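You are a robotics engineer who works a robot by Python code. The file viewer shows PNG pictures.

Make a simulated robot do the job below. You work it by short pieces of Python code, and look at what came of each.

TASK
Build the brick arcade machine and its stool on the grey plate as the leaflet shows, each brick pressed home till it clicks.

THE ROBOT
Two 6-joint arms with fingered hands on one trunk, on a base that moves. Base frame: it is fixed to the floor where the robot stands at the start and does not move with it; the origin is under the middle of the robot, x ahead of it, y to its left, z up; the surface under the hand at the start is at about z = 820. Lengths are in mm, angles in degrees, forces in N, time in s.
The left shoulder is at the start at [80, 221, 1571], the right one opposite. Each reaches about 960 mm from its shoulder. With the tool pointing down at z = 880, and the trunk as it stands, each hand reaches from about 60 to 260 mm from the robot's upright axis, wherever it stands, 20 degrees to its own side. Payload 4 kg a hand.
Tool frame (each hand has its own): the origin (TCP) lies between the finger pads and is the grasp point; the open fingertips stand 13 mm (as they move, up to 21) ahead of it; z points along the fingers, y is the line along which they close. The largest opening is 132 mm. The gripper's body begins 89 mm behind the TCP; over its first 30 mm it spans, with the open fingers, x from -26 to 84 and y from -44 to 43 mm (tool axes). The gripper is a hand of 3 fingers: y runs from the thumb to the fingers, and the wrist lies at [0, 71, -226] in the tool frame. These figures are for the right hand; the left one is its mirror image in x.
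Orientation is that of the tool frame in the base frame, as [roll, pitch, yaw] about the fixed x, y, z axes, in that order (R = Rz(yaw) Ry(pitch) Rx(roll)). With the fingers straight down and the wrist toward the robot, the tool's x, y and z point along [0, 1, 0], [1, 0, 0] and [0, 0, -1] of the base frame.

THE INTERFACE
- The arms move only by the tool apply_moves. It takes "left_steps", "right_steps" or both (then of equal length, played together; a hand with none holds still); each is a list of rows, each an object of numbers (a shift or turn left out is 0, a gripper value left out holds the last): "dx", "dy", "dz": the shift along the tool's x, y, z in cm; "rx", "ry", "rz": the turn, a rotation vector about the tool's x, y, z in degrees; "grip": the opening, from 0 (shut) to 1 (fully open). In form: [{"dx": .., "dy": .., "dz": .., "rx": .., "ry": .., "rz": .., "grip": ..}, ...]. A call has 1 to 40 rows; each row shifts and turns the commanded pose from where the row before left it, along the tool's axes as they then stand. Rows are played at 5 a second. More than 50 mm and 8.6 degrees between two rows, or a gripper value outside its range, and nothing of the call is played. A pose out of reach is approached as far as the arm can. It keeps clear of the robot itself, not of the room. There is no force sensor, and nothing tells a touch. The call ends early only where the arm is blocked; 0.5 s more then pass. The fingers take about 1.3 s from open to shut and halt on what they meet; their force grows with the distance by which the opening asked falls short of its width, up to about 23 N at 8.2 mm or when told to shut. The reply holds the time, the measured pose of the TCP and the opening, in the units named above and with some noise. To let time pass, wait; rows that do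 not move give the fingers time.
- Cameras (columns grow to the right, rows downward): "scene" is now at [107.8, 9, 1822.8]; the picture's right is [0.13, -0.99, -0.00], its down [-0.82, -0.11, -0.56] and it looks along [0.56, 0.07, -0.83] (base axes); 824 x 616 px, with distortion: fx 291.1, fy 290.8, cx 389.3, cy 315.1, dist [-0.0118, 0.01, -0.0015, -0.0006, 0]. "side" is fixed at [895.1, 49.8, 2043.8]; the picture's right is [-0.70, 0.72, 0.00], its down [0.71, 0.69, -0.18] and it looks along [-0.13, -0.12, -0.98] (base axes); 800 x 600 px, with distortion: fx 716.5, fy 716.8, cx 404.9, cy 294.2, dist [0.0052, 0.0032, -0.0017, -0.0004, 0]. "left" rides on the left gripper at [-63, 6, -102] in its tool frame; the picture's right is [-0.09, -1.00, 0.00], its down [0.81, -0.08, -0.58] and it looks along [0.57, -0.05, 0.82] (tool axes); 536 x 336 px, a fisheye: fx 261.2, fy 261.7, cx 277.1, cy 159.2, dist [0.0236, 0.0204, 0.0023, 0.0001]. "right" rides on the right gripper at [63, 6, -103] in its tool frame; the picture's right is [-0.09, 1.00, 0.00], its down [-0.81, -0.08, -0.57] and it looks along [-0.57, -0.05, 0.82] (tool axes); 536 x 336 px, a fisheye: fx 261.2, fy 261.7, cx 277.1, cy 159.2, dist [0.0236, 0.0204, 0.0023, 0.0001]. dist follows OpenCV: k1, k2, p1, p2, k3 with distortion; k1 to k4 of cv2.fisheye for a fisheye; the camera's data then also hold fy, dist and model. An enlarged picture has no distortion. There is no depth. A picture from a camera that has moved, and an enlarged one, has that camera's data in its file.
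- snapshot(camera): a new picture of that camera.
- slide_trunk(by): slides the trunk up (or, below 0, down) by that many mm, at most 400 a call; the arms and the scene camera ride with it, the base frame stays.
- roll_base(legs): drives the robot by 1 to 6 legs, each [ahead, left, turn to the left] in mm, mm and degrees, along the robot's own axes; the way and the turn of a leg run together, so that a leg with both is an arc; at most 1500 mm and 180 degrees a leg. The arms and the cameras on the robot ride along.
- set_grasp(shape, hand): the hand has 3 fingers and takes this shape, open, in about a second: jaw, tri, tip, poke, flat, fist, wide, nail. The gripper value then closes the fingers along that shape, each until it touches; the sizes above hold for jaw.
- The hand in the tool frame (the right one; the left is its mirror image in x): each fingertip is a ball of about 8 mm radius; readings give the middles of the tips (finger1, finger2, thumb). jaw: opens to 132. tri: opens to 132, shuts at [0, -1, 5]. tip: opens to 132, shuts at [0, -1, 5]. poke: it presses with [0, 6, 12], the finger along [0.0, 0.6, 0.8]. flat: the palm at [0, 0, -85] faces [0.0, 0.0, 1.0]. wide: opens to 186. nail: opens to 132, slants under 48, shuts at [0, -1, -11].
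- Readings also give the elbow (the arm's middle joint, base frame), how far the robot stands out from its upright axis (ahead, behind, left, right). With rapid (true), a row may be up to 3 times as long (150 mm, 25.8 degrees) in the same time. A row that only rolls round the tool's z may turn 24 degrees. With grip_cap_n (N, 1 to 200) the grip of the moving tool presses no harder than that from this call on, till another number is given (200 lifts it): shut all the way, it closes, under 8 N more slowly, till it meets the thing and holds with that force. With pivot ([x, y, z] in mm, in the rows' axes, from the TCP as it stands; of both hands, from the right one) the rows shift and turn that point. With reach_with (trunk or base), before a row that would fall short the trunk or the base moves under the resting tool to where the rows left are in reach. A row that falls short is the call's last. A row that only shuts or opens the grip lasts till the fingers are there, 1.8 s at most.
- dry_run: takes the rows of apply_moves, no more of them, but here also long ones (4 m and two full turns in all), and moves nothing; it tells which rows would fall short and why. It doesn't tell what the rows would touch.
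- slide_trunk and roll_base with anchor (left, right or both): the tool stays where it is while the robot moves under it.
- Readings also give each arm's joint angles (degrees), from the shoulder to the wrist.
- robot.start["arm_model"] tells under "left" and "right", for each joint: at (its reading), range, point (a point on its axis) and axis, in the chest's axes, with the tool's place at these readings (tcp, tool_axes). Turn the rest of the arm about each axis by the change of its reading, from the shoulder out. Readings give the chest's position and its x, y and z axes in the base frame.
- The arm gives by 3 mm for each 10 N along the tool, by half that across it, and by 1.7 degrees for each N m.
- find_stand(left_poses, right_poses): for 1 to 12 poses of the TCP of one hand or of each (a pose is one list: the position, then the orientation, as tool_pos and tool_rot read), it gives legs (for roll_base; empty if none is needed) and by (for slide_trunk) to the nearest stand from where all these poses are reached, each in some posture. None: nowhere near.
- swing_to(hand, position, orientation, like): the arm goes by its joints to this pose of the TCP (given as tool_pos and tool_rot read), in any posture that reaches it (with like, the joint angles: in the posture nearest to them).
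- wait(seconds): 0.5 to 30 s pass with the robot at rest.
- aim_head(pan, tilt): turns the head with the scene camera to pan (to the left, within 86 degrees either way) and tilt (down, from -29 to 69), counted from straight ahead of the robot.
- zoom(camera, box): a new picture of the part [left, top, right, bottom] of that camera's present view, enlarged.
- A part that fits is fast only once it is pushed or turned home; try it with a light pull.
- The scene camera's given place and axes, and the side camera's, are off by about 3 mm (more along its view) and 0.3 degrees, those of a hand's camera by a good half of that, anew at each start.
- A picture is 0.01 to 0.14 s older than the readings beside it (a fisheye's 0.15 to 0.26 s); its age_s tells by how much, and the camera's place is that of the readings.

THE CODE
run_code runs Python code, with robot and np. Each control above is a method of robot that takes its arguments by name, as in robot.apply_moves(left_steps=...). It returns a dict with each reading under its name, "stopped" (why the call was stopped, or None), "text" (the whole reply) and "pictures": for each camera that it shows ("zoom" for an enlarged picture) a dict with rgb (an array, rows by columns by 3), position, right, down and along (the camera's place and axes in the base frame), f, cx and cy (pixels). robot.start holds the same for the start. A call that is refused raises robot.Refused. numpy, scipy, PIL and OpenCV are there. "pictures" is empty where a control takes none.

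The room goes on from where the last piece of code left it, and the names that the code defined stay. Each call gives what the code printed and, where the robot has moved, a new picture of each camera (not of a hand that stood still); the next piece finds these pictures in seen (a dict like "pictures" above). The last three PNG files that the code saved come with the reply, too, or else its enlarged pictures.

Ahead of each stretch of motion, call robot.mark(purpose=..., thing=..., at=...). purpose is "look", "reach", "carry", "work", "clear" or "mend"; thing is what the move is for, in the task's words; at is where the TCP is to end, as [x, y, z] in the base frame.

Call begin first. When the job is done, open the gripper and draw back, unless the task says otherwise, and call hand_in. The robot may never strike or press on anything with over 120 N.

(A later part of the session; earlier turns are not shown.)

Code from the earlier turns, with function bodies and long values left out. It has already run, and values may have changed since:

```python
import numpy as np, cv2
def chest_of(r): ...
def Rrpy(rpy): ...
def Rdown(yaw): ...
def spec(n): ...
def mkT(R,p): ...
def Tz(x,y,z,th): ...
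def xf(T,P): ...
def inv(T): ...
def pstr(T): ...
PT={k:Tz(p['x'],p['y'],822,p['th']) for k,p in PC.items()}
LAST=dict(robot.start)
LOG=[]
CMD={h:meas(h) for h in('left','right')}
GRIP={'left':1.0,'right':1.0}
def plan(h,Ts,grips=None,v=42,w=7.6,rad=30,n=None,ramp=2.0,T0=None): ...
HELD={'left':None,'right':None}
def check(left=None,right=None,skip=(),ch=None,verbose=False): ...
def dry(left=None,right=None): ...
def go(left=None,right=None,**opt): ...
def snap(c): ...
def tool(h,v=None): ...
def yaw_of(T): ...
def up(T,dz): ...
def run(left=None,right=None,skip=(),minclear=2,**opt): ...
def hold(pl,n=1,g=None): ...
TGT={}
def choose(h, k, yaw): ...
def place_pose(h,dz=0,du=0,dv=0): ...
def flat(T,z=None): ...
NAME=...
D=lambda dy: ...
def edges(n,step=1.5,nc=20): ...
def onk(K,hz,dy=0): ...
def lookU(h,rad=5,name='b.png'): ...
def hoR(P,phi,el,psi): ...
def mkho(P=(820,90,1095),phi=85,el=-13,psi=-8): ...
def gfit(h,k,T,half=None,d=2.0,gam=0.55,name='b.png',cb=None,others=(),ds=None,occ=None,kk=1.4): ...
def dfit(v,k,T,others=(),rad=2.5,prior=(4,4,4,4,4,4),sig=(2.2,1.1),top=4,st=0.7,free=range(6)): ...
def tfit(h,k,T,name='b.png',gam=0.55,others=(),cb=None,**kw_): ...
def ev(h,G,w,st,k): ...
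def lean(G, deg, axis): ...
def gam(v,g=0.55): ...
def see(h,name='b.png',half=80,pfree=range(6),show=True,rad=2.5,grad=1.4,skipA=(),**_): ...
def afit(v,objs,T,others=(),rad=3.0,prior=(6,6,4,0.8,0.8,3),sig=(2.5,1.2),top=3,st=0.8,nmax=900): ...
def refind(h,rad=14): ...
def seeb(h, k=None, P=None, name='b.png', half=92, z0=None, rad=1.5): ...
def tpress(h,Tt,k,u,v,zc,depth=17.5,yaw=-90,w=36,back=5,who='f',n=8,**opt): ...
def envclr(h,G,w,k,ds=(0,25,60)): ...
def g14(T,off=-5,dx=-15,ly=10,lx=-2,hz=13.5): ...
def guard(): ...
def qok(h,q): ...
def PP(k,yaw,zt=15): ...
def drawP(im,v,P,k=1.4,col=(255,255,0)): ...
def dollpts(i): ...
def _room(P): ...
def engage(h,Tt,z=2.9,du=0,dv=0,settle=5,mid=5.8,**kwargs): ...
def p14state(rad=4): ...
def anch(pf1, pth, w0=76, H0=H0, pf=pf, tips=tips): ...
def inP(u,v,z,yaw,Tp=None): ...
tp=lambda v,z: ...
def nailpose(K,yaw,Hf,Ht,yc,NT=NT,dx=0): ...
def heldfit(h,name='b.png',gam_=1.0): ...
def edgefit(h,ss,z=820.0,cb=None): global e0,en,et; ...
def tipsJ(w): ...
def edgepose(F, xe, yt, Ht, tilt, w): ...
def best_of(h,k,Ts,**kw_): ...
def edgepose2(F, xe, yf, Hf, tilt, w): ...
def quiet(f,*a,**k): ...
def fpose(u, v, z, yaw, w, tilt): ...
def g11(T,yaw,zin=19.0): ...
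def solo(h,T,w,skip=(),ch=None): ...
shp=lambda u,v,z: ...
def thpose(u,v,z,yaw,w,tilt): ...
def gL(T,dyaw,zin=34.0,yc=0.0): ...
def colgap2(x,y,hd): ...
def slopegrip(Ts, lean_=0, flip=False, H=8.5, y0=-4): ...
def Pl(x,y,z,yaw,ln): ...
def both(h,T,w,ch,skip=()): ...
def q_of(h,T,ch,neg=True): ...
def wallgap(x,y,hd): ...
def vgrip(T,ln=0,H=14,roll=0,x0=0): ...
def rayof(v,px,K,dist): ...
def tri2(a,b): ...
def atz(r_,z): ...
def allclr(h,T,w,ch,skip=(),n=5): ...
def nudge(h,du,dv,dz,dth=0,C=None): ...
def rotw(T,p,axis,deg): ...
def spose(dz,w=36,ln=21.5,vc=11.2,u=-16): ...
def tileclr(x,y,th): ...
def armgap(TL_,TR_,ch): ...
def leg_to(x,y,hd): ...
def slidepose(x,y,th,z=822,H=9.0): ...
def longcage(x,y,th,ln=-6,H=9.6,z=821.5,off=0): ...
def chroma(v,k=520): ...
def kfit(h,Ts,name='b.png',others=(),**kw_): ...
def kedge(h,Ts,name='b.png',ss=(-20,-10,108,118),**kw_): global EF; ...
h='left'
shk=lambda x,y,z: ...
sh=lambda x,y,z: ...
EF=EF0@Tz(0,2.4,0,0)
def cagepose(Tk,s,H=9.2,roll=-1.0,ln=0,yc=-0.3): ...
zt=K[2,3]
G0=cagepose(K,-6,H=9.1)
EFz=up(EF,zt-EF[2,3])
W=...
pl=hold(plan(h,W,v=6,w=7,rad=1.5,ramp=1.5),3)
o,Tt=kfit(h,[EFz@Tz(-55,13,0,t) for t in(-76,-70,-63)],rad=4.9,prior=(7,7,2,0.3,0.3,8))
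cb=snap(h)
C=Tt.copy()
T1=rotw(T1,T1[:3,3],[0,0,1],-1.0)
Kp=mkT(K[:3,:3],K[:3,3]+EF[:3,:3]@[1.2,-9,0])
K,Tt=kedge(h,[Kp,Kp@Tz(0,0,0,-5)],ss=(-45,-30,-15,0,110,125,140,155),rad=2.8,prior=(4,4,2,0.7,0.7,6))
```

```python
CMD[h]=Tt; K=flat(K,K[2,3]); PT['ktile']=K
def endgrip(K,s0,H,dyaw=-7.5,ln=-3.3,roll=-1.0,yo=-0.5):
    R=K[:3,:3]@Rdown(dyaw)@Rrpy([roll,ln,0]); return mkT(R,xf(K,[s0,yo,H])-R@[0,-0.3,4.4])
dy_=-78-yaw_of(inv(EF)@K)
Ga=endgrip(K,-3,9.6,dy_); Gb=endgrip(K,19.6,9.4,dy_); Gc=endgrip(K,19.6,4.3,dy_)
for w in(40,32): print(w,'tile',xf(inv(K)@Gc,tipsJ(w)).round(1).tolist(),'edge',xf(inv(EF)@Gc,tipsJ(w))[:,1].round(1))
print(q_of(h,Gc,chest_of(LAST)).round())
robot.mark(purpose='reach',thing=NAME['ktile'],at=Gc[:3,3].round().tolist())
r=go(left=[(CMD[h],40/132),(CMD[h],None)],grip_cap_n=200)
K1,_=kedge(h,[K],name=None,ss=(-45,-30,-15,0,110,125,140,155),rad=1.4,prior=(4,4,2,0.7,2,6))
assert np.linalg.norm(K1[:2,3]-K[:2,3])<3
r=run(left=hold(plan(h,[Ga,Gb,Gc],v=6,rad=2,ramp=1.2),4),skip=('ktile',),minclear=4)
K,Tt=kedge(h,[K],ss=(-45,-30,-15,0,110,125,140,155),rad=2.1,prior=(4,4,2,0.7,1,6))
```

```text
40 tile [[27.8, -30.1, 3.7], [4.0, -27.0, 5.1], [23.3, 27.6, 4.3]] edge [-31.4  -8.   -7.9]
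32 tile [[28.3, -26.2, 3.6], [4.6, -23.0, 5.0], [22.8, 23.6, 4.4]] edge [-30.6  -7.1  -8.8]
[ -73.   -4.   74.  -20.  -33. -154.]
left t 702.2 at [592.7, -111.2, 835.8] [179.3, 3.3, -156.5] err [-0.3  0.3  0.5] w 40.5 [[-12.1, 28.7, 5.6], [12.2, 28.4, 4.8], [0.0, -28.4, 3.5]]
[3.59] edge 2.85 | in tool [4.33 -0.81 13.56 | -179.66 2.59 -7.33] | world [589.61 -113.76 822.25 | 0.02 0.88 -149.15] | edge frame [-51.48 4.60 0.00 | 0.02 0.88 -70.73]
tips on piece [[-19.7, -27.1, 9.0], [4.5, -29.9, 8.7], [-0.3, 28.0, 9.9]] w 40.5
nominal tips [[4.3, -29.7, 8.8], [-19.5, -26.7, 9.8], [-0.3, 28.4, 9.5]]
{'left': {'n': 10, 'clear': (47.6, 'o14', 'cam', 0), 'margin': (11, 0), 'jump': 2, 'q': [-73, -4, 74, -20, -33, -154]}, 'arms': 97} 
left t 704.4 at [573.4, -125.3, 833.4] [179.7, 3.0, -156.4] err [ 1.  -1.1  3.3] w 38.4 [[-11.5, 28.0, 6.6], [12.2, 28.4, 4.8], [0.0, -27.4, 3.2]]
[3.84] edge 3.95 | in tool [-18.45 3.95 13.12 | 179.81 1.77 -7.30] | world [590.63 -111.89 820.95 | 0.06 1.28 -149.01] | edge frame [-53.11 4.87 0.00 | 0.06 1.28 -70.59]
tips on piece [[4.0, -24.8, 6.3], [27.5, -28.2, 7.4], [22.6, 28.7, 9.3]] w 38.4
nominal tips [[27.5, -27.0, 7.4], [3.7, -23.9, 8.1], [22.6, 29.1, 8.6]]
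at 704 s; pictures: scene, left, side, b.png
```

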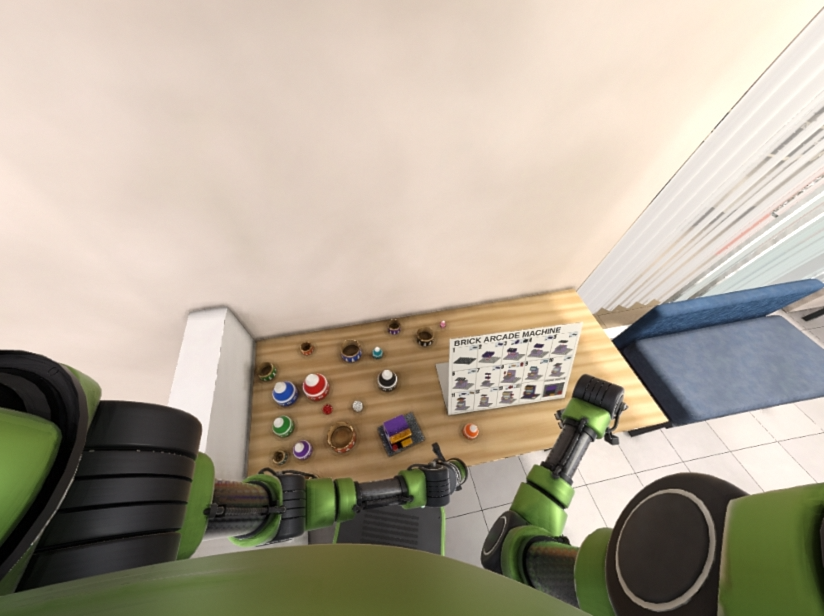

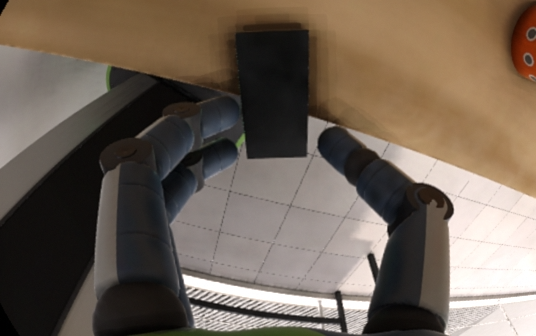

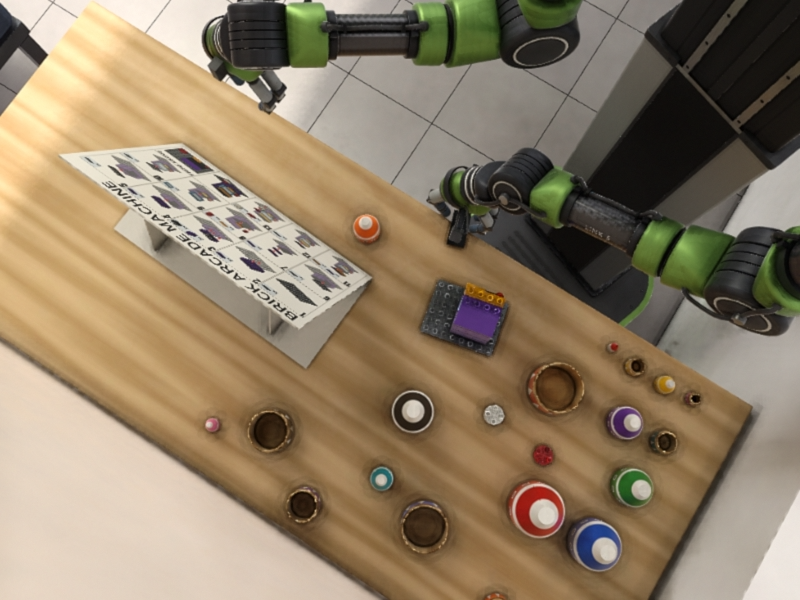

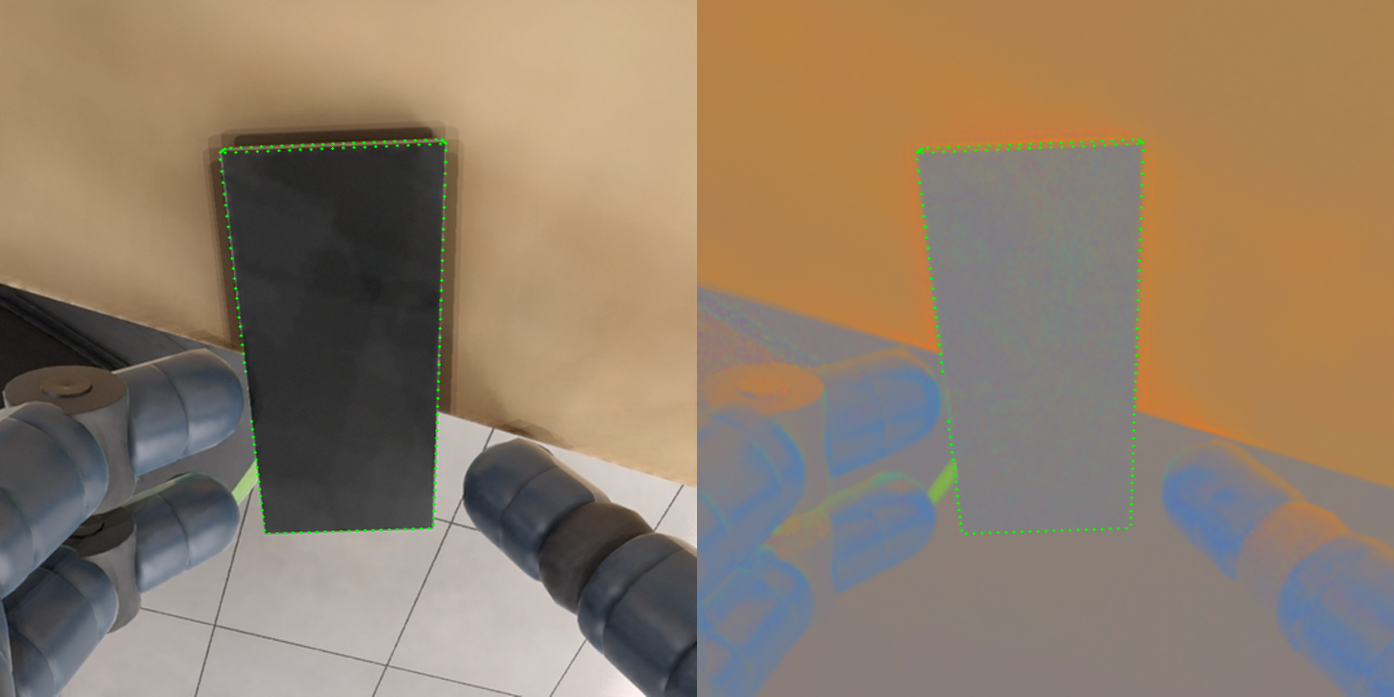

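```python
K=flat(K,K[2,3]-0.2); PT['ktile']=K; C=CMD[h].copy(); Rk=K[:3,:3]; shk=lambda x,y,z:mkT(C[:3,:3],C[:3,3]+Rk@[x,y,z])
pl=[(shk(0,0,4.2),None),(shk(1.2,-1.0,4.6),None),(shk(2.1,-1.9,4.6),None),(shk(2.1,-1.9,4.6),None),(shk(2.1,-1.9,2),None)]+[(shk(2.1,-1.9,-0.3),None)]*5
r=go(left=pl)
K,Tt=kedge(h,[K],ss=(-45,-30,-15,0,110,125,140,155),rad=2.1,prior=(4,4,2,0.5,0.4,6))
print(xf(inv(EF)@Tt,np.array(LAST['left_fingertips'])).round(1).tolist())
```

```text
left t 706.5 at [568.3, -123.8, 827.8] [179.0, 3.0, -156.6] err [-1.4 -0.2 -2. ] w 39.6 [[-11.5, 28.0, 6.6], [12.2, 28.4, 4.8], [-0.2, -28.9, 3.7]]
[3.73] edge 1.8 | in tool [-21.75 0.35 9.83 | -179.31 2.99 -7.53] | world [588.60 -113.35 822.11 | 0.04 0.07 -148.83] | edge frame [-52.09 4.74 0.00 | 0.04 0.07 -70.41]
tips on piece [[6.7, -28.7, 3.2], [30.2, -32.2, 3.8], [25.5, 26.2, 4.5]] w 39.6
nominal tips [[30.1, -31.6, 3.8], [6.3, -28.4, 5.0], [25.6, 25.7, 4.3]]
[[-76.9, -11.2, 3.2], [-72.3, -34.5, 3.8], [-18.8, -10.5, 4.5]]
at 707 s; pictures: scene, left, side, b.png
```

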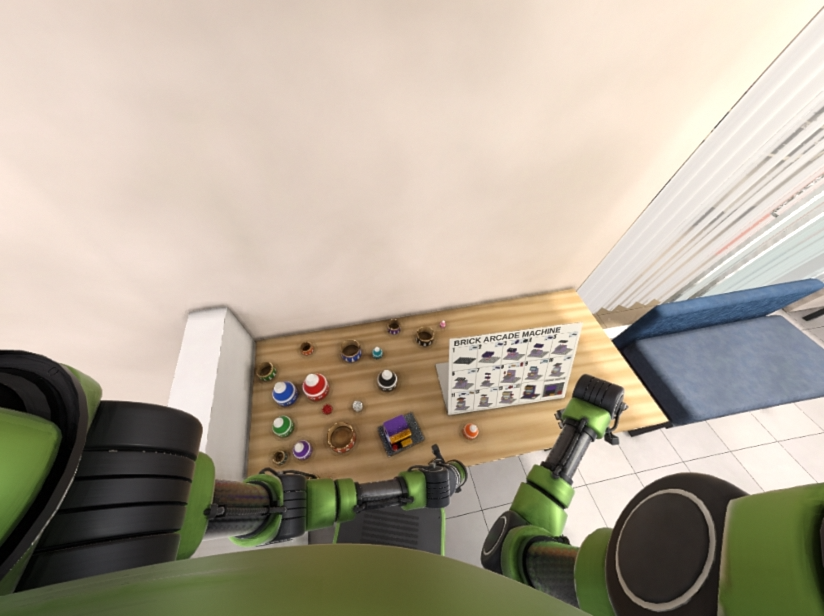

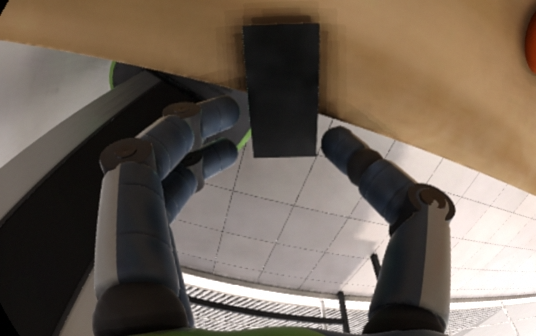

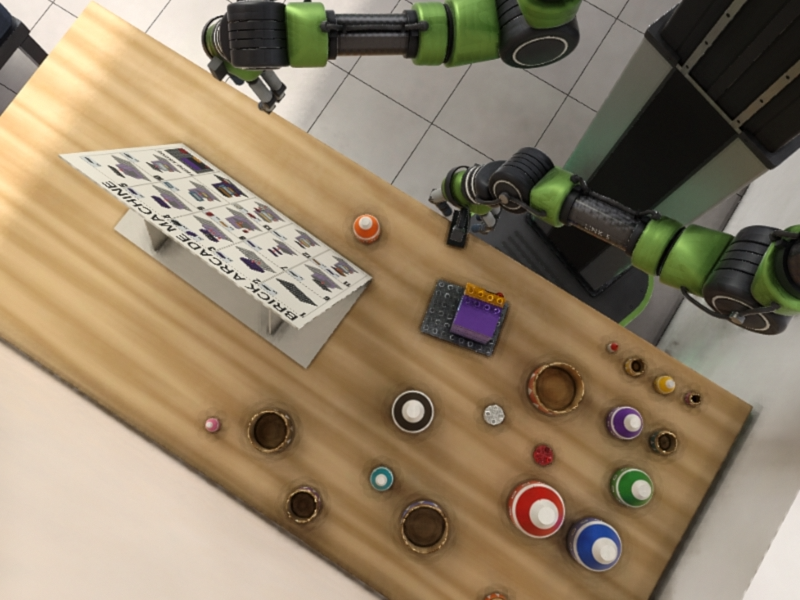

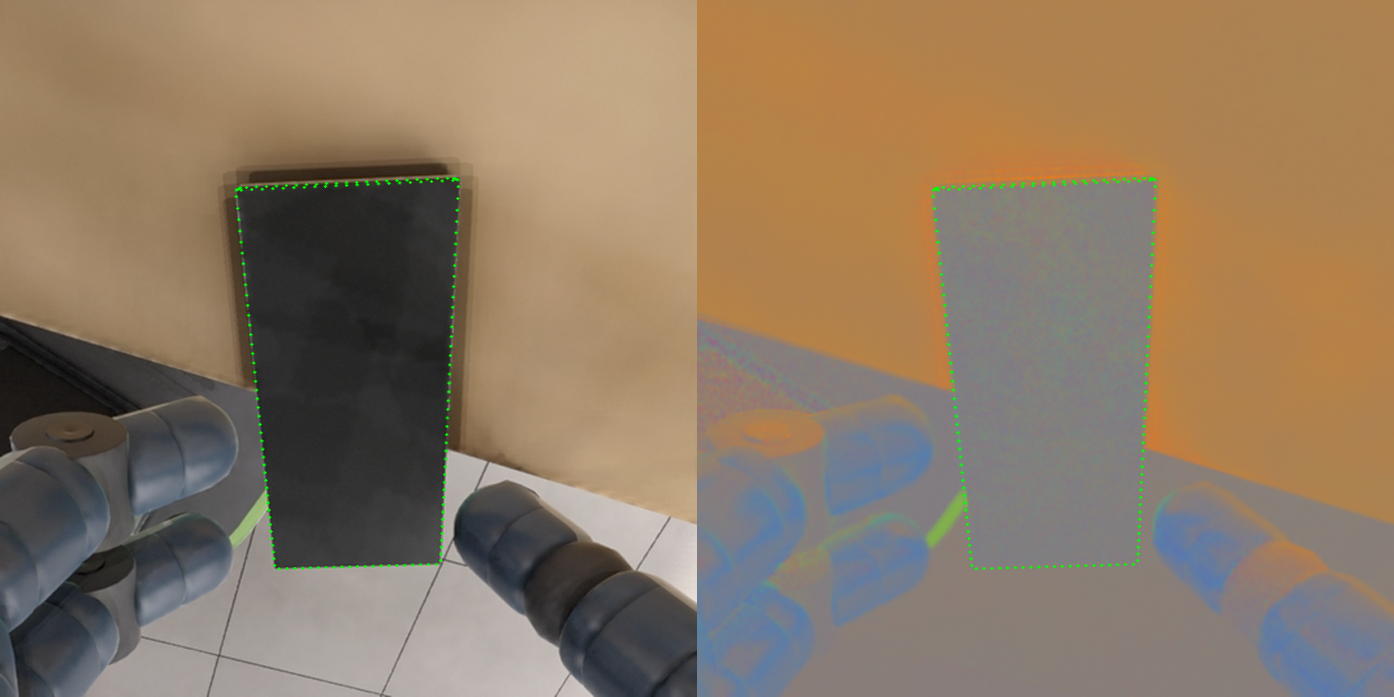

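```python
print(pstr(K),pstr(Tt),pstr(CMD['left']),GRIP,LAST['left_gripper_width'],LAST['left_fingertips'])
r=robot.snapshot(camera='left')
from PIL import Image
Image.fromarray(cv2.resize(r['pictures']['left']['rgb'],None,fx=2.2,fy=2.2,interpolation=cv2.INTER_CUBIC)).save('a.png')
```

```text
[588.60 -113.35 822.11 | 0.04 0.07 -148.83] [568.44 -122.73 830.80 | 178.95 2.95 -156.41] [569.67 -123.61 829.82 | 179.00 3.30 -156.42] {'left': 0.30303030303030304, 'right': np.float64(0.30303030303030304)} 39.6 [[-11.5, 28.0, 6.6], [12.2, 28.4, 4.8], [-0.2, -28.9, 3.7]]
at 707 s; pictures: a.png
```

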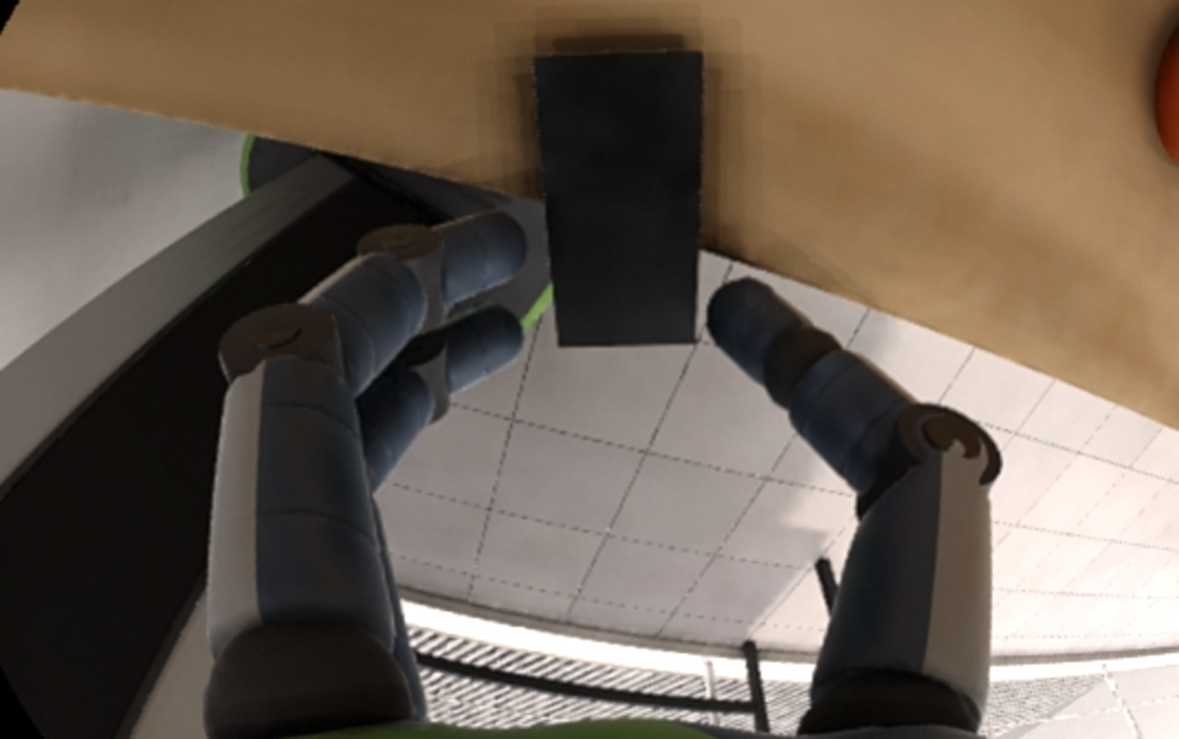

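```python
h='left'
K,Tt=kedge(h,[K],rad=1.0)
tp=np.array(LAST['left_fingertips'])
print('edge frame tips',xf(inv(EF)@Tt,tp).round(1).tolist())
print('tile corners in edge frame',xf(inv(EF)@K,[[31.8,15.8,0],[31.8,-15.8,0],[-31.8,15.8,0],[-31.8,-15.8,0]]).round(1).tolist())
print(spec('ktile'),pstr(EF))
for L in LOG[-5:]: print(L.get('time_s'),L.get('left_tool_pos'),L.get('left_gripper_width'),L.get('left_fingertips'))
```

```text
[3.77] edge 1.67 | in tool [-21.86 0.36 9.52 | -179.09 2.45 -7.58] | world [588.68 -113.31 822.42 | 0.26 0.61 -148.79] | edge frame [-52.11 4.95 0.00 | 0.26 0.61 -70.37]
tips on piece [[6.7, -28.7, 3.1], [30.2, -32.2, 3.9], [25.6, 26.2, 4.3]] w 39.6
nominal tips [[30.1, -31.6, 3.9], [6.3, -28.4, 4.9], [25.7, 25.7, 4.1]]
edge frame tips [[-76.9, -11.1, 2.9], [-72.3, -34.4, 3.5], [-18.8, -10.4, 4.2]]
tile corners in edge frame [[-26.5, -19.7, -0.3], [-56.3, -30.3, -0.4], [-47.9, 40.2, 0.4], [-77.7, 29.6, 0.3]]
(4, 2, np.float64(6.038618826860602), 't') [594.29 -165.35 822.42 | 0.00 0.00 -78.42]
699.2 [602.5, -107.4, 835.0] 27.6 [[-12.6, 21.9, 5.0], [11.6, 21.1, 4.5], [-0.2, -22.6, 3.3]]
700.8 [593.3, -111.9, 836.5] 26.6 [[-12.0, 22.2, 5.8], [11.6, 21.1, 4.5], [-0.2, -22.6, 3.3]]
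702.2 [592.7, -111.2, 835.8] 40.5 [[-12.1, 28.7, 5.6], [12.2, 28.4, 4.8], [0.0, -28.4, 3.5]]
704.4 [573.4, -125.3, 833.4] 38.4 [[-11.5, 28.0, 6.6], [12.2, 28.4, 4.8], [0.0, -27.4, 3.2]]
706.5 [568.3, -123.8, 827.8] 39.6 [[-11.5, 28.0, 6.6], [12.2, 28.4, 4.8], [-0.2, -28.9, 3.7]]
at 707 s; pictures: b.png
```

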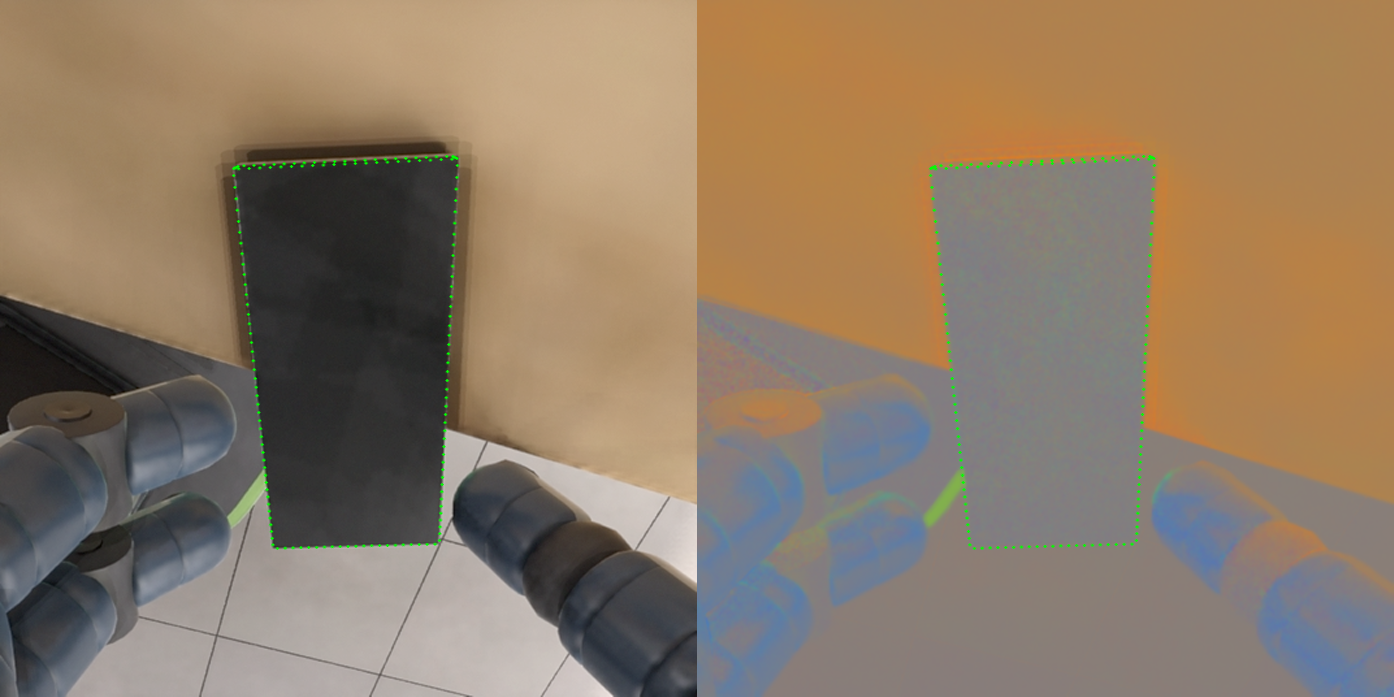

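```python
CMD[h]=Tt
d=flat(K)[:3,:3]@[-1.2,1.6,-0.5]
T1=mkT(Tt[:3,:3],Tt[:3,3]+d)
robot.mark(purpose='reach',thing=NAME['ktile'],at=T1[:3,3].round().tolist())
go(left=hold([(T1,None)],3))
K,Tt=kedge(h,[K],rad=1.0)
tp=np.array(LAST['left_fingertips'])
print('edge frame tips',xf(inv(EF)@Tt,tp).round(1).tolist())
```

```text
left t 707.4 at [571.1, -124.5, 828.5] [179.0, 2.8, -156.5] err [ 0.8 -1.  -1.8] w 39.5 [[-11.5, 28.0, 6.6], [12.2, 28.4, 4.8], [-0.2, -28.9, 3.7]]
[3.83] edge 2.07 | in tool [-20.82 2.26 8.09 | -179.54 1.18 -7.43] | world [589.29 -114.01 821.60 | -0.08 1.75 -149.03] | edge frame [-51.29 5.01 0.00 | -0.08 1.75 -70.61]
tips on piece [[5.9, -26.7, 1.6], [29.4, -30.2, 2.9], [24.6, 28.3, 3.7]] w 39.5
nominal tips [[29.3, -29.5, 2.9], [5.5, -26.4, 3.4], [24.7, 27.7, 3.5]]
edge frame tips [[-74.5, -9.5, 1.4], [-70.0, -32.8, 2.1], [-16.4, -8.9, 2.9]]
at 707 s; pictures: scene, side, b.png
```

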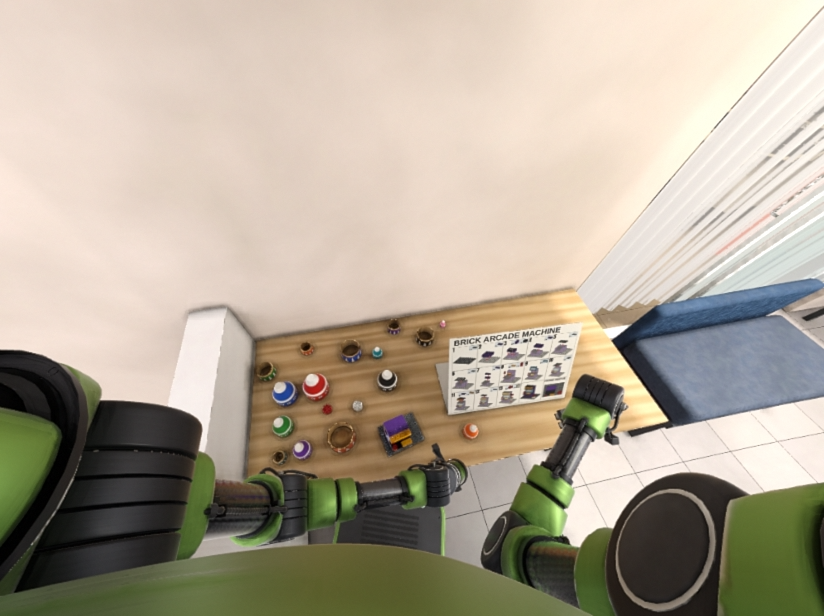

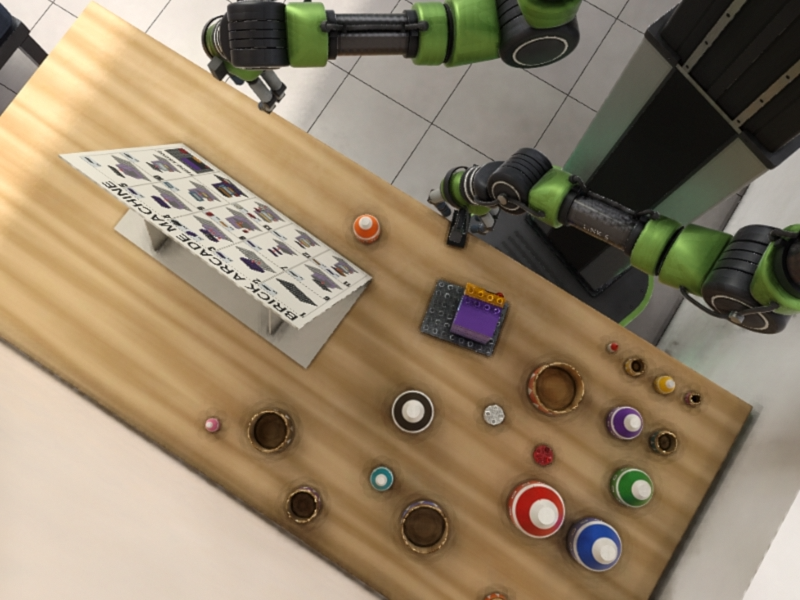

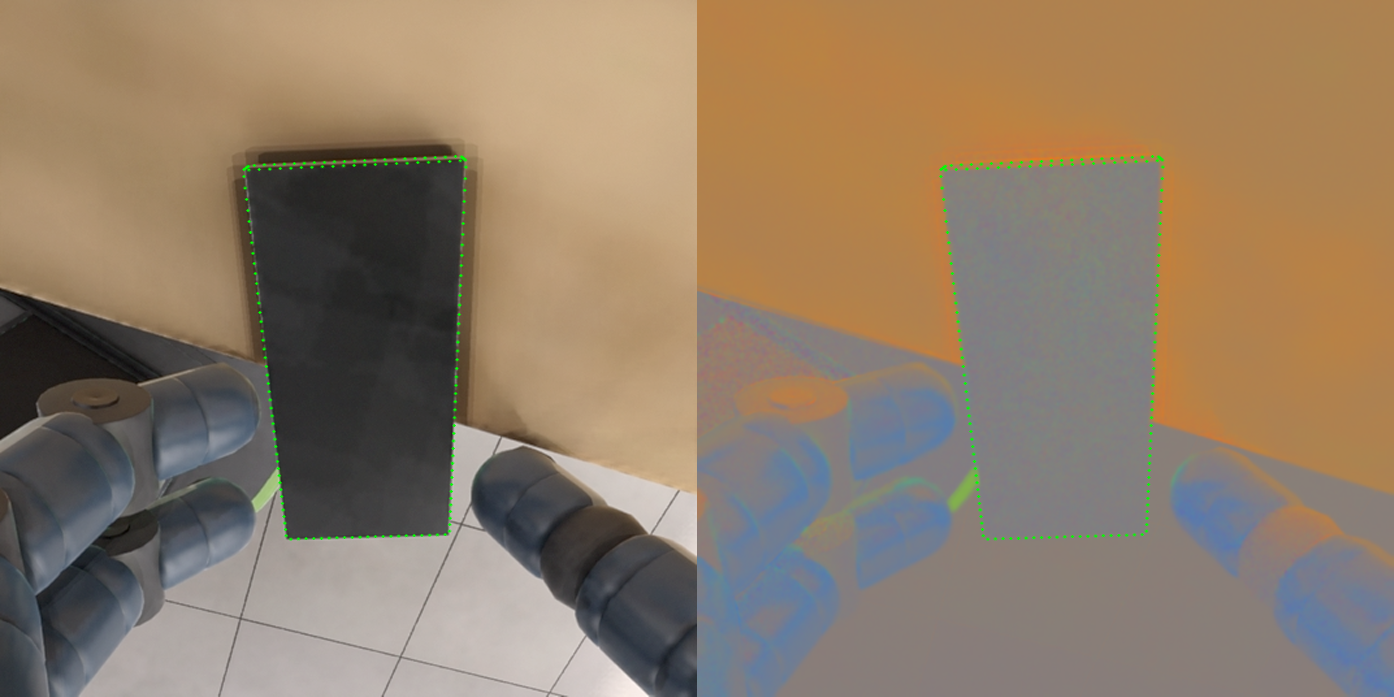

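```python
robot.mark(purpose='reach',thing=NAME['ktile'],at=CMD[h][:3,3].round().tolist())
go(left=hold([(CMD[h],0.0)],3),grip_cap_n=8)
K,Tt=kedge(h,[K],rad=1.5)
tp=np.array(LAST['left_fingertips'])
print('edge frame tips',xf(inv(EF)@Tt,tp).round(1).tolist())
```

```text
left t 709.0 at [571.3, -124.4, 828.3] [179.0, 2.9, -156.6] err [ 1.  -0.9 -2. ] w 28.8 [[-12.0, 20.1, 5.2], [11.6, 21.2, 5.7], [-0.1, -23.2, 4.0]]
[3.77] edge 2.35 | in tool [-20.26 -0.60 6.98 | -178.65 0.61 -0.57] | world [589.99 -116.76 822.54 | 0.44 2.24 -155.89] | edge frame [-48.46 4.86 0.00 | 0.44 2.24 -77.46]
tips on piece [[8.1, -20.7, 2.2], [31.7, -22.1, 1.5], [20.4, 22.5, 2.2]] w 28.8
nominal tips [[32.1, -23.3, 2.4], [8.1, -23.0, 2.6], [20.5, 22.3, 2.3]]
edge frame tips [[-66.9, -7.6, 1.7], [-63.2, -30.9, 0.0], [-22.1, -10.3, 1.6]]
at 709 s; pictures: scene, left, side, b.png
```

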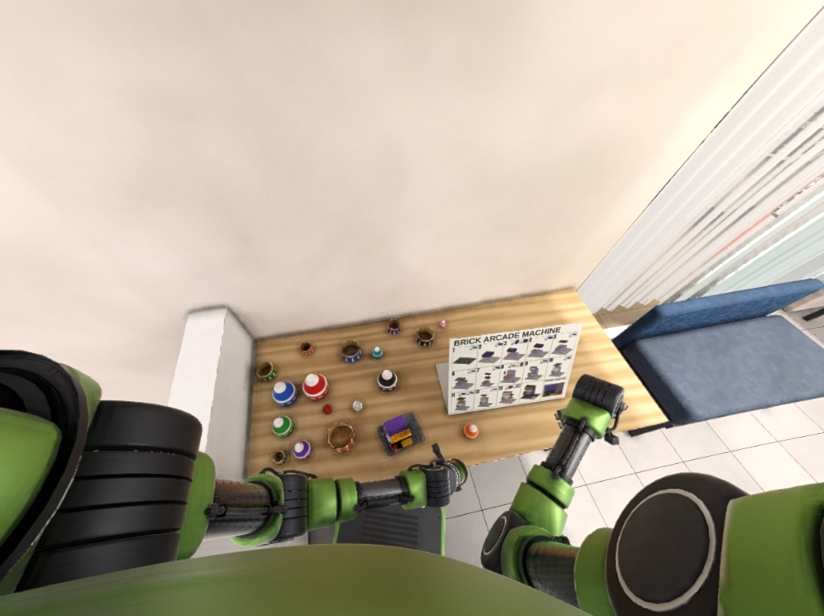

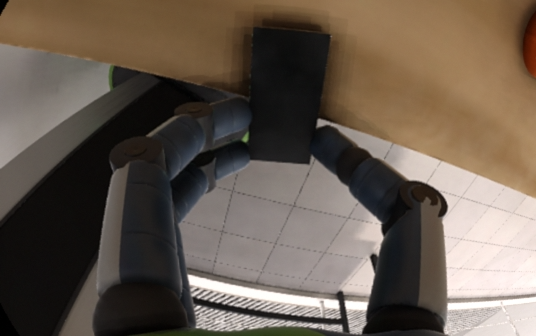

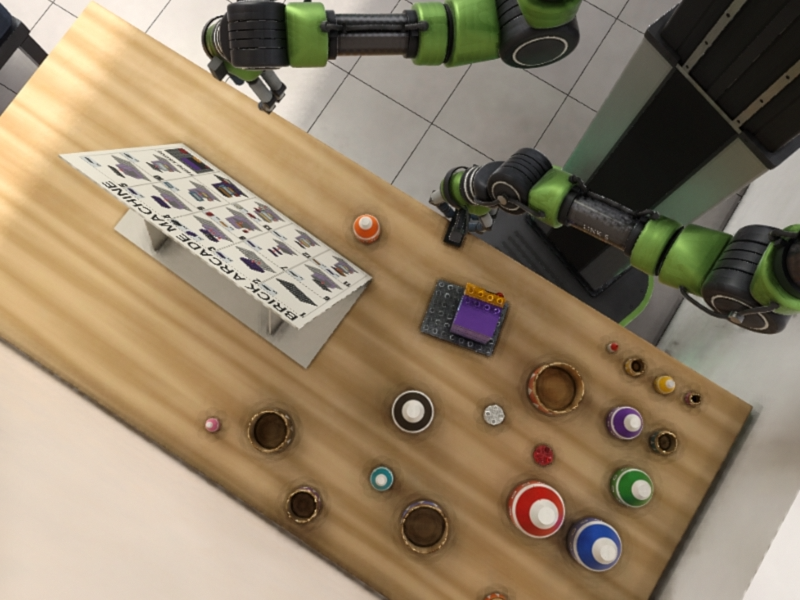

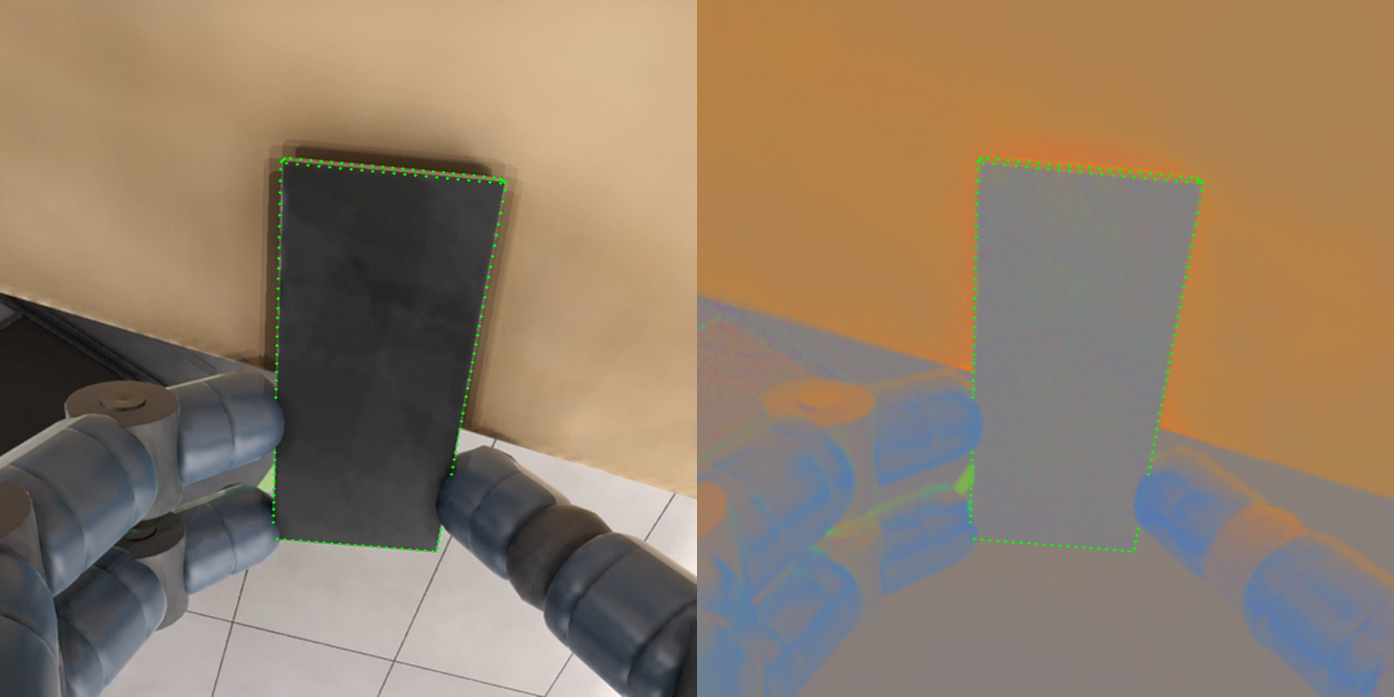

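```python
HELD[h]=('ktile',inv(Tt)@K); PT.pop('ktile',None)
CMD[h]=Tt; G_before=HELD[h][1].copy()
robot.mark(purpose='carry',thing=NAME['ktile'],at=[665,10,940])
go(left=hold(plan(h,[up(Tt,4)],n=2,ramp=0.5),3))
o,Tt=kfit(h,[tool(h)@HELD[h][1],K],rad=1.5); K=o['T']
print(pstr(G_before),pstr(Tt))
```

```text
left t 710.1 at [570.9, -123.5, 833.5] [179.0, 2.9, -156.6] err [-0.  1.  1.] w 28.7 [[-12.0, 20.1, 5.2], [11.6, 21.2, 5.7], [-0.1, -23.2, 4.0]]
ktile [3.35, 3.35] in tool [-20.29 -0.72 7.30 | -178.65 -0.14 -0.23] world [589.20 -115.99 827.43 | 0.38 2.96 -156.23] edge frame [-49.38 4.24 4.89 | 0.38 2.96 -77.80]
tips on piece [[8.2, -20.8, 2.6], [31.8, -22.0, 2.2], [20.3, 22.5, 2.8]]
[-20.26 -0.60 6.98 | -178.65 0.61 -0.57] [570.05 -123.69 833.73 | 179.02 2.82 -156.45]
at 710 s; pictures: scene, left, side, b.png
```

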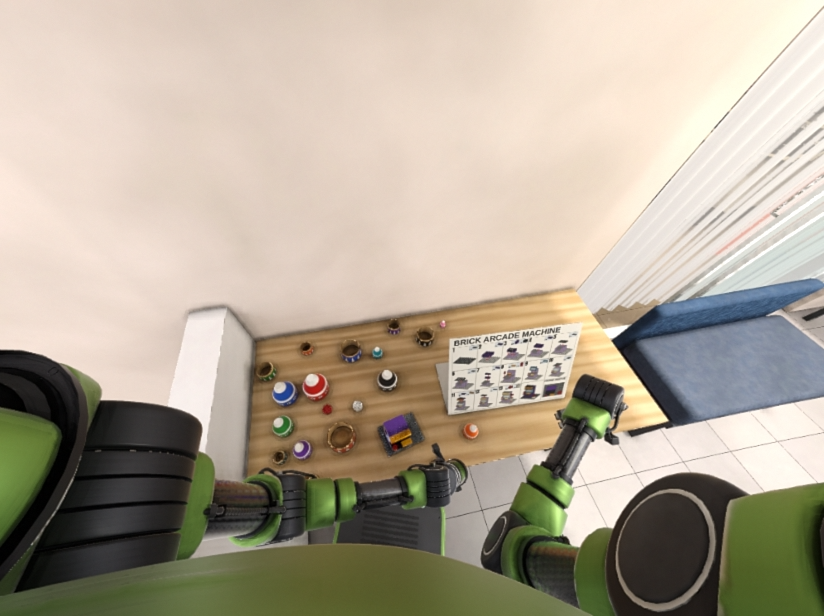

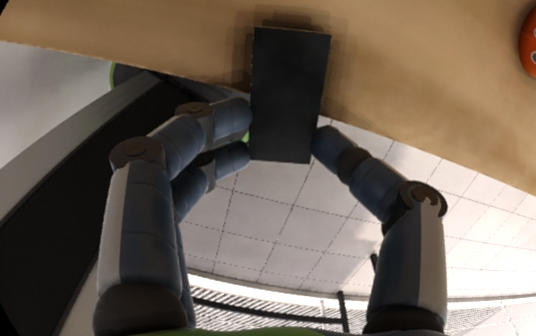

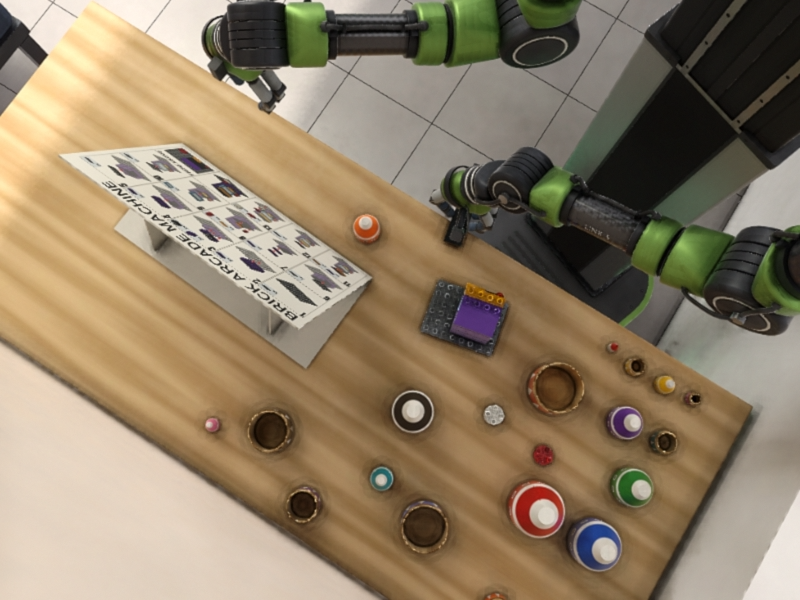

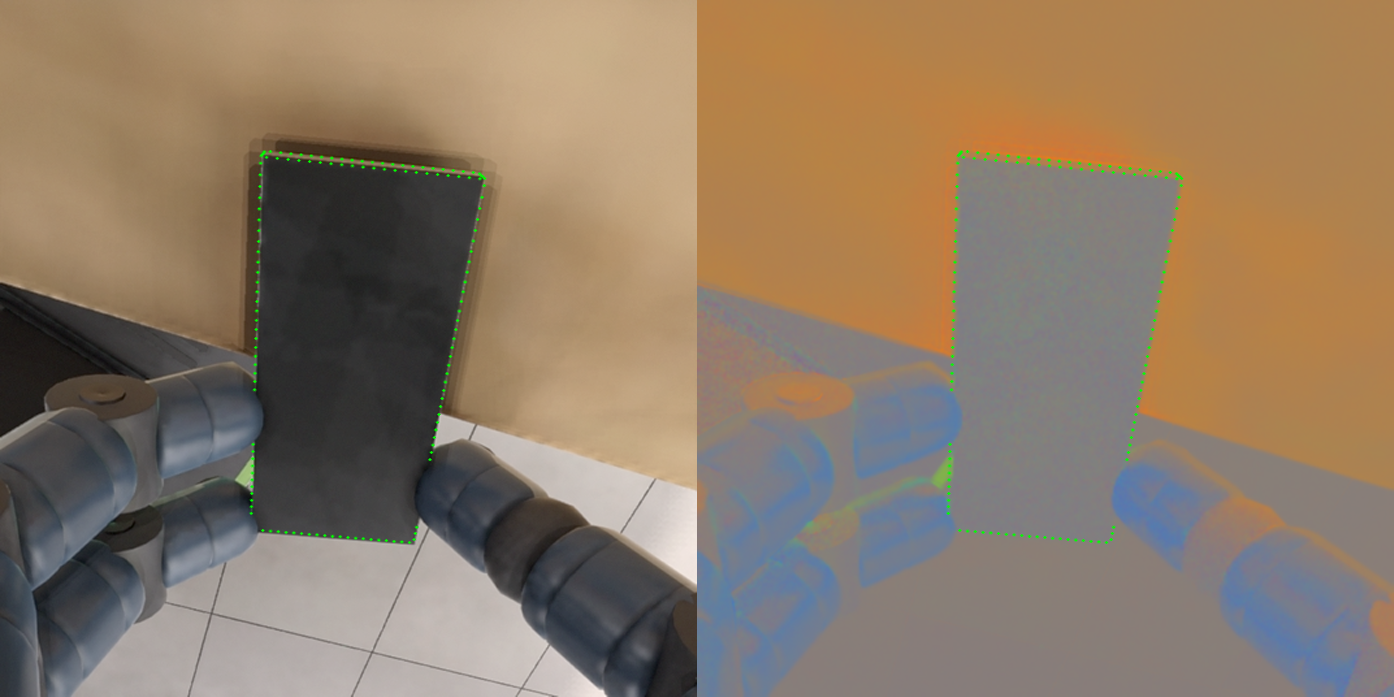

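```python
HELD[h]=('ktile',inv(Tt)@K); CMD[h]=Tt
choose(h,'ktile',-66); H_=place_pose(h,11); print(pstr(H_),pstr(TGT['ktile']),pstr(PT['plate']))
W=[Pl(571.5,-123.4,840,-156.4,-2.8),Pl(612,-108,856,-146,-2),Pl(640,-70,935,-108,0),up(H_,22),H_]
pl=hold(plan(h,W,v=30,w=6.5,rad=18),4)
print(check(left=pl),dry(pl,None))
for T,g in pl[:8]: print(pstr(T),xf(inv(EF)@T,np.array(LAST['left_fingertips'])).round(0).tolist())
```

```text
[682.87 -7.77 955.27 | 178.65 -0.15 -66.10] [-16.00 -16.00 115.20 | 0.00 0.00 0.00] [696.29 2.92 821.70 | 0.00 0.00 -65.87]
{'left': {'n': 21, 'clear': (-1.3, 'o14', 'held', 9), 'margin': (16, 0), 'jump': 8, 'q': [-56, -10, 101, -39, -89, -94]}, 'arms': 83} ['every row is in reach']
[574.24 -122.29 839.51 | 179.80 2.80 -156.41] [[-68.0, -4.0, 12.0], [-65.0, -27.0, 11.0], [-24.0, -7.0, 13.0]]
[587.67 -117.25 846.39 | -179.98 2.48 -152.25] [[-71.0, 9.0, 19.0], [-66.0, -14.0, 18.0], [-26.0, 9.0, 20.0]]
[610.95 -106.63 859.97 | -180.00 2.00 -146.06] [[-77.0, 31.0, 33.0], [-69.0, 9.0, 31.0], [-33.0, 36.0, 33.0]]
[616.72 -101.53 869.48 | -179.91 1.67 -139.56] [[-81.0, 35.0, 42.0], [-71.0, 14.0, 41.0], [-38.0, 45.0, 43.0]]
[621.51 -95.10 882.82 | -179.85 1.33 -133.09] [[-87.0, 38.0, 55.0], [-74.0, 18.0, 54.0], [-45.0, 54.0, 56.0]]
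[626.27 -88.63 896.27 | -179.83 0.98 -126.63] [[-92.0, 42.0, 69.0], [-77.0, 23.0, 68.0], [-52.0, 62.0, 70.0]]
[631.04 -82.16 909.72 | -179.85 0.63 -120.16] [[-96.0, 45.0, 82.0], [-80.0, 29.0, 81.0], [-59.0, 69.0, 83.0]]
[635.85 -75.62 923.06 | -179.92 0.29 -113.69] [[-101.0, 49.0, 95.0], [-82.0, 34.0, 95.0], [-66.0, 77.0, 97.0]]
at 710 s; pictures: scene, side
```

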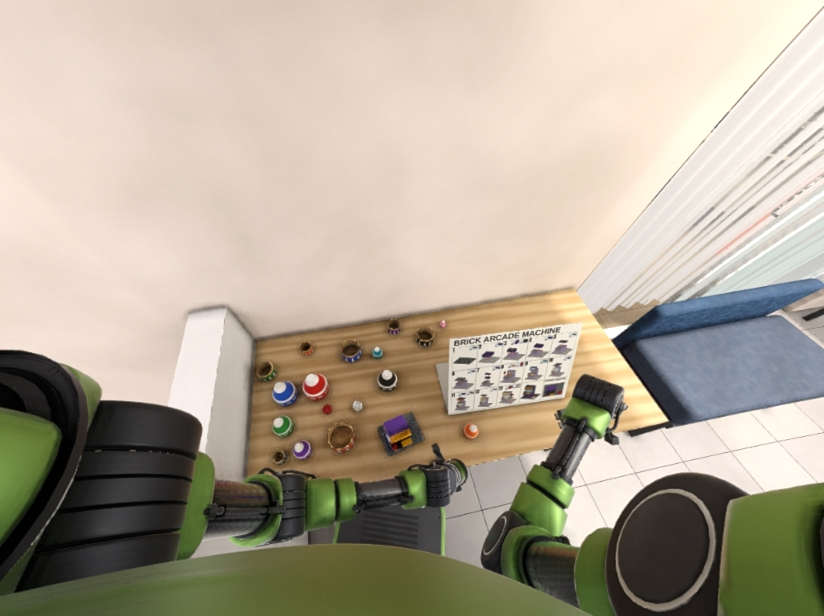

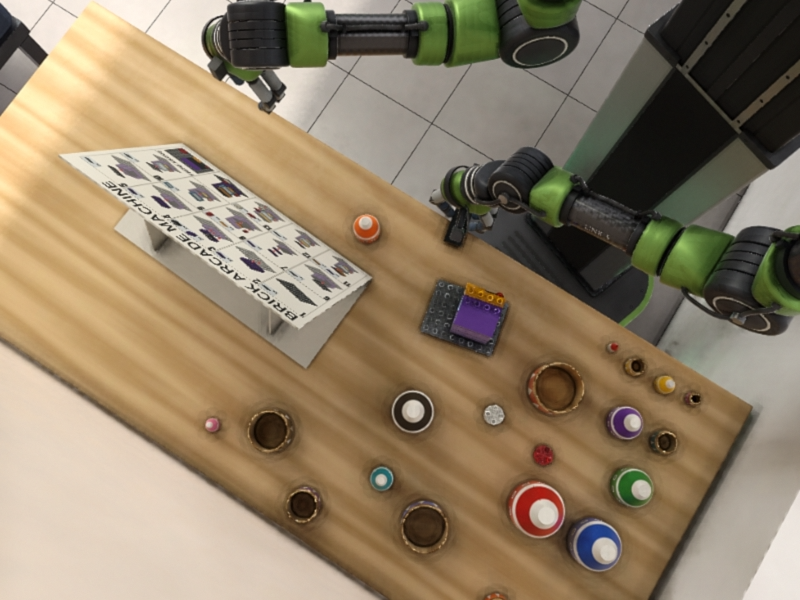

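```python
W=[up(Tt,10),mkT(Rdown(-148)@Rrpy([-1,-2,0]),[608,-110,860]),Pl(626,-82,968,-110,0),up(H_,19),H_]
pl=hold(plan(h,W,v=28,w=6.5,rad=18),4)
for T,g in pl[:4]: print(pstr(T),xf(inv(EF)@T,np.array(LAST['left_fingertips'])).round(0).tolist())
print([check(left=pl[:i])['left']['clear'] for i in (3,8,12,len(pl))])
robot.mark(purpose='carry',thing=NAME['ktile'],at=place_pose(h,3)[:3,3].round().tolist())
run(left=pl,minclear=0)
o,Tt=kfit(h,[tool(h)@HELD[h][1]],rad=1.0)
```

```text
[571.58 -123.14 840.12 | 179.02 2.82 -156.45] [[-68.0, -7.0, 13.0], [-64.0, -30.0, 12.0], [-23.0, -9.0, 13.0]]
[584.53 -118.47 849.92 | 179.03 2.51 -153.24] [[-71.0, 6.0, 23.0], [-65.0, -17.0, 22.0], [-26.0, 6.0, 23.0]]
[605.49 -109.91 863.56 | 179.00 2.03 -148.35] [[-75.0, 26.0, 37.0], [-68.0, 3.0, 35.0], [-30.0, 30.0, 37.0]]
[610.66 -105.84 876.07 | 179.23 1.75 -142.36] [[-78.0, 29.0, 49.0], [-69.0, 8.0, 48.0], [-34.0, 38.0, 49.0]]
[(43.0, 'plate', 'held', 2), (27.8, 'o14', 'held', 7), (22.8, 'o14', 'held', 11), (4.5, 'slope', 'fing', 17)]
{'left': {'n': 22, 'clear': (4.5, 'slope', 'fing', 17), 'margin': (16, 0), 'jump': 7, 'q': [-56, -10, 101, -39, -89, -94]}, 'arms': 59} 
left t 714.6 at [683.7, -7.5, 953.7] [179.1, 0.2, -66.5] err [ 0.8  0.3 -1.6] w 28.7 [[-12.0, 20.1, 5.2], [11.6, 21.2, 5.7], [-0.1, -23.2, 4.0]]
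ktile [4.44] in tool [-20.27 -1.28 8.44 | -178.18 4.25 -0.35] world [676.80 11.33 946.55 | 0.94 -4.09 -66.10] edge frame [-156.53 115.62 124.01 | 0.94 -4.09 12.32]
tips on piece [[8.4, -21.3, 3.3], [31.8, -22.6, 1.1], [20.6, 21.9, 2.2]]
at 715 s; pictures: scene, left, side, b.png
```

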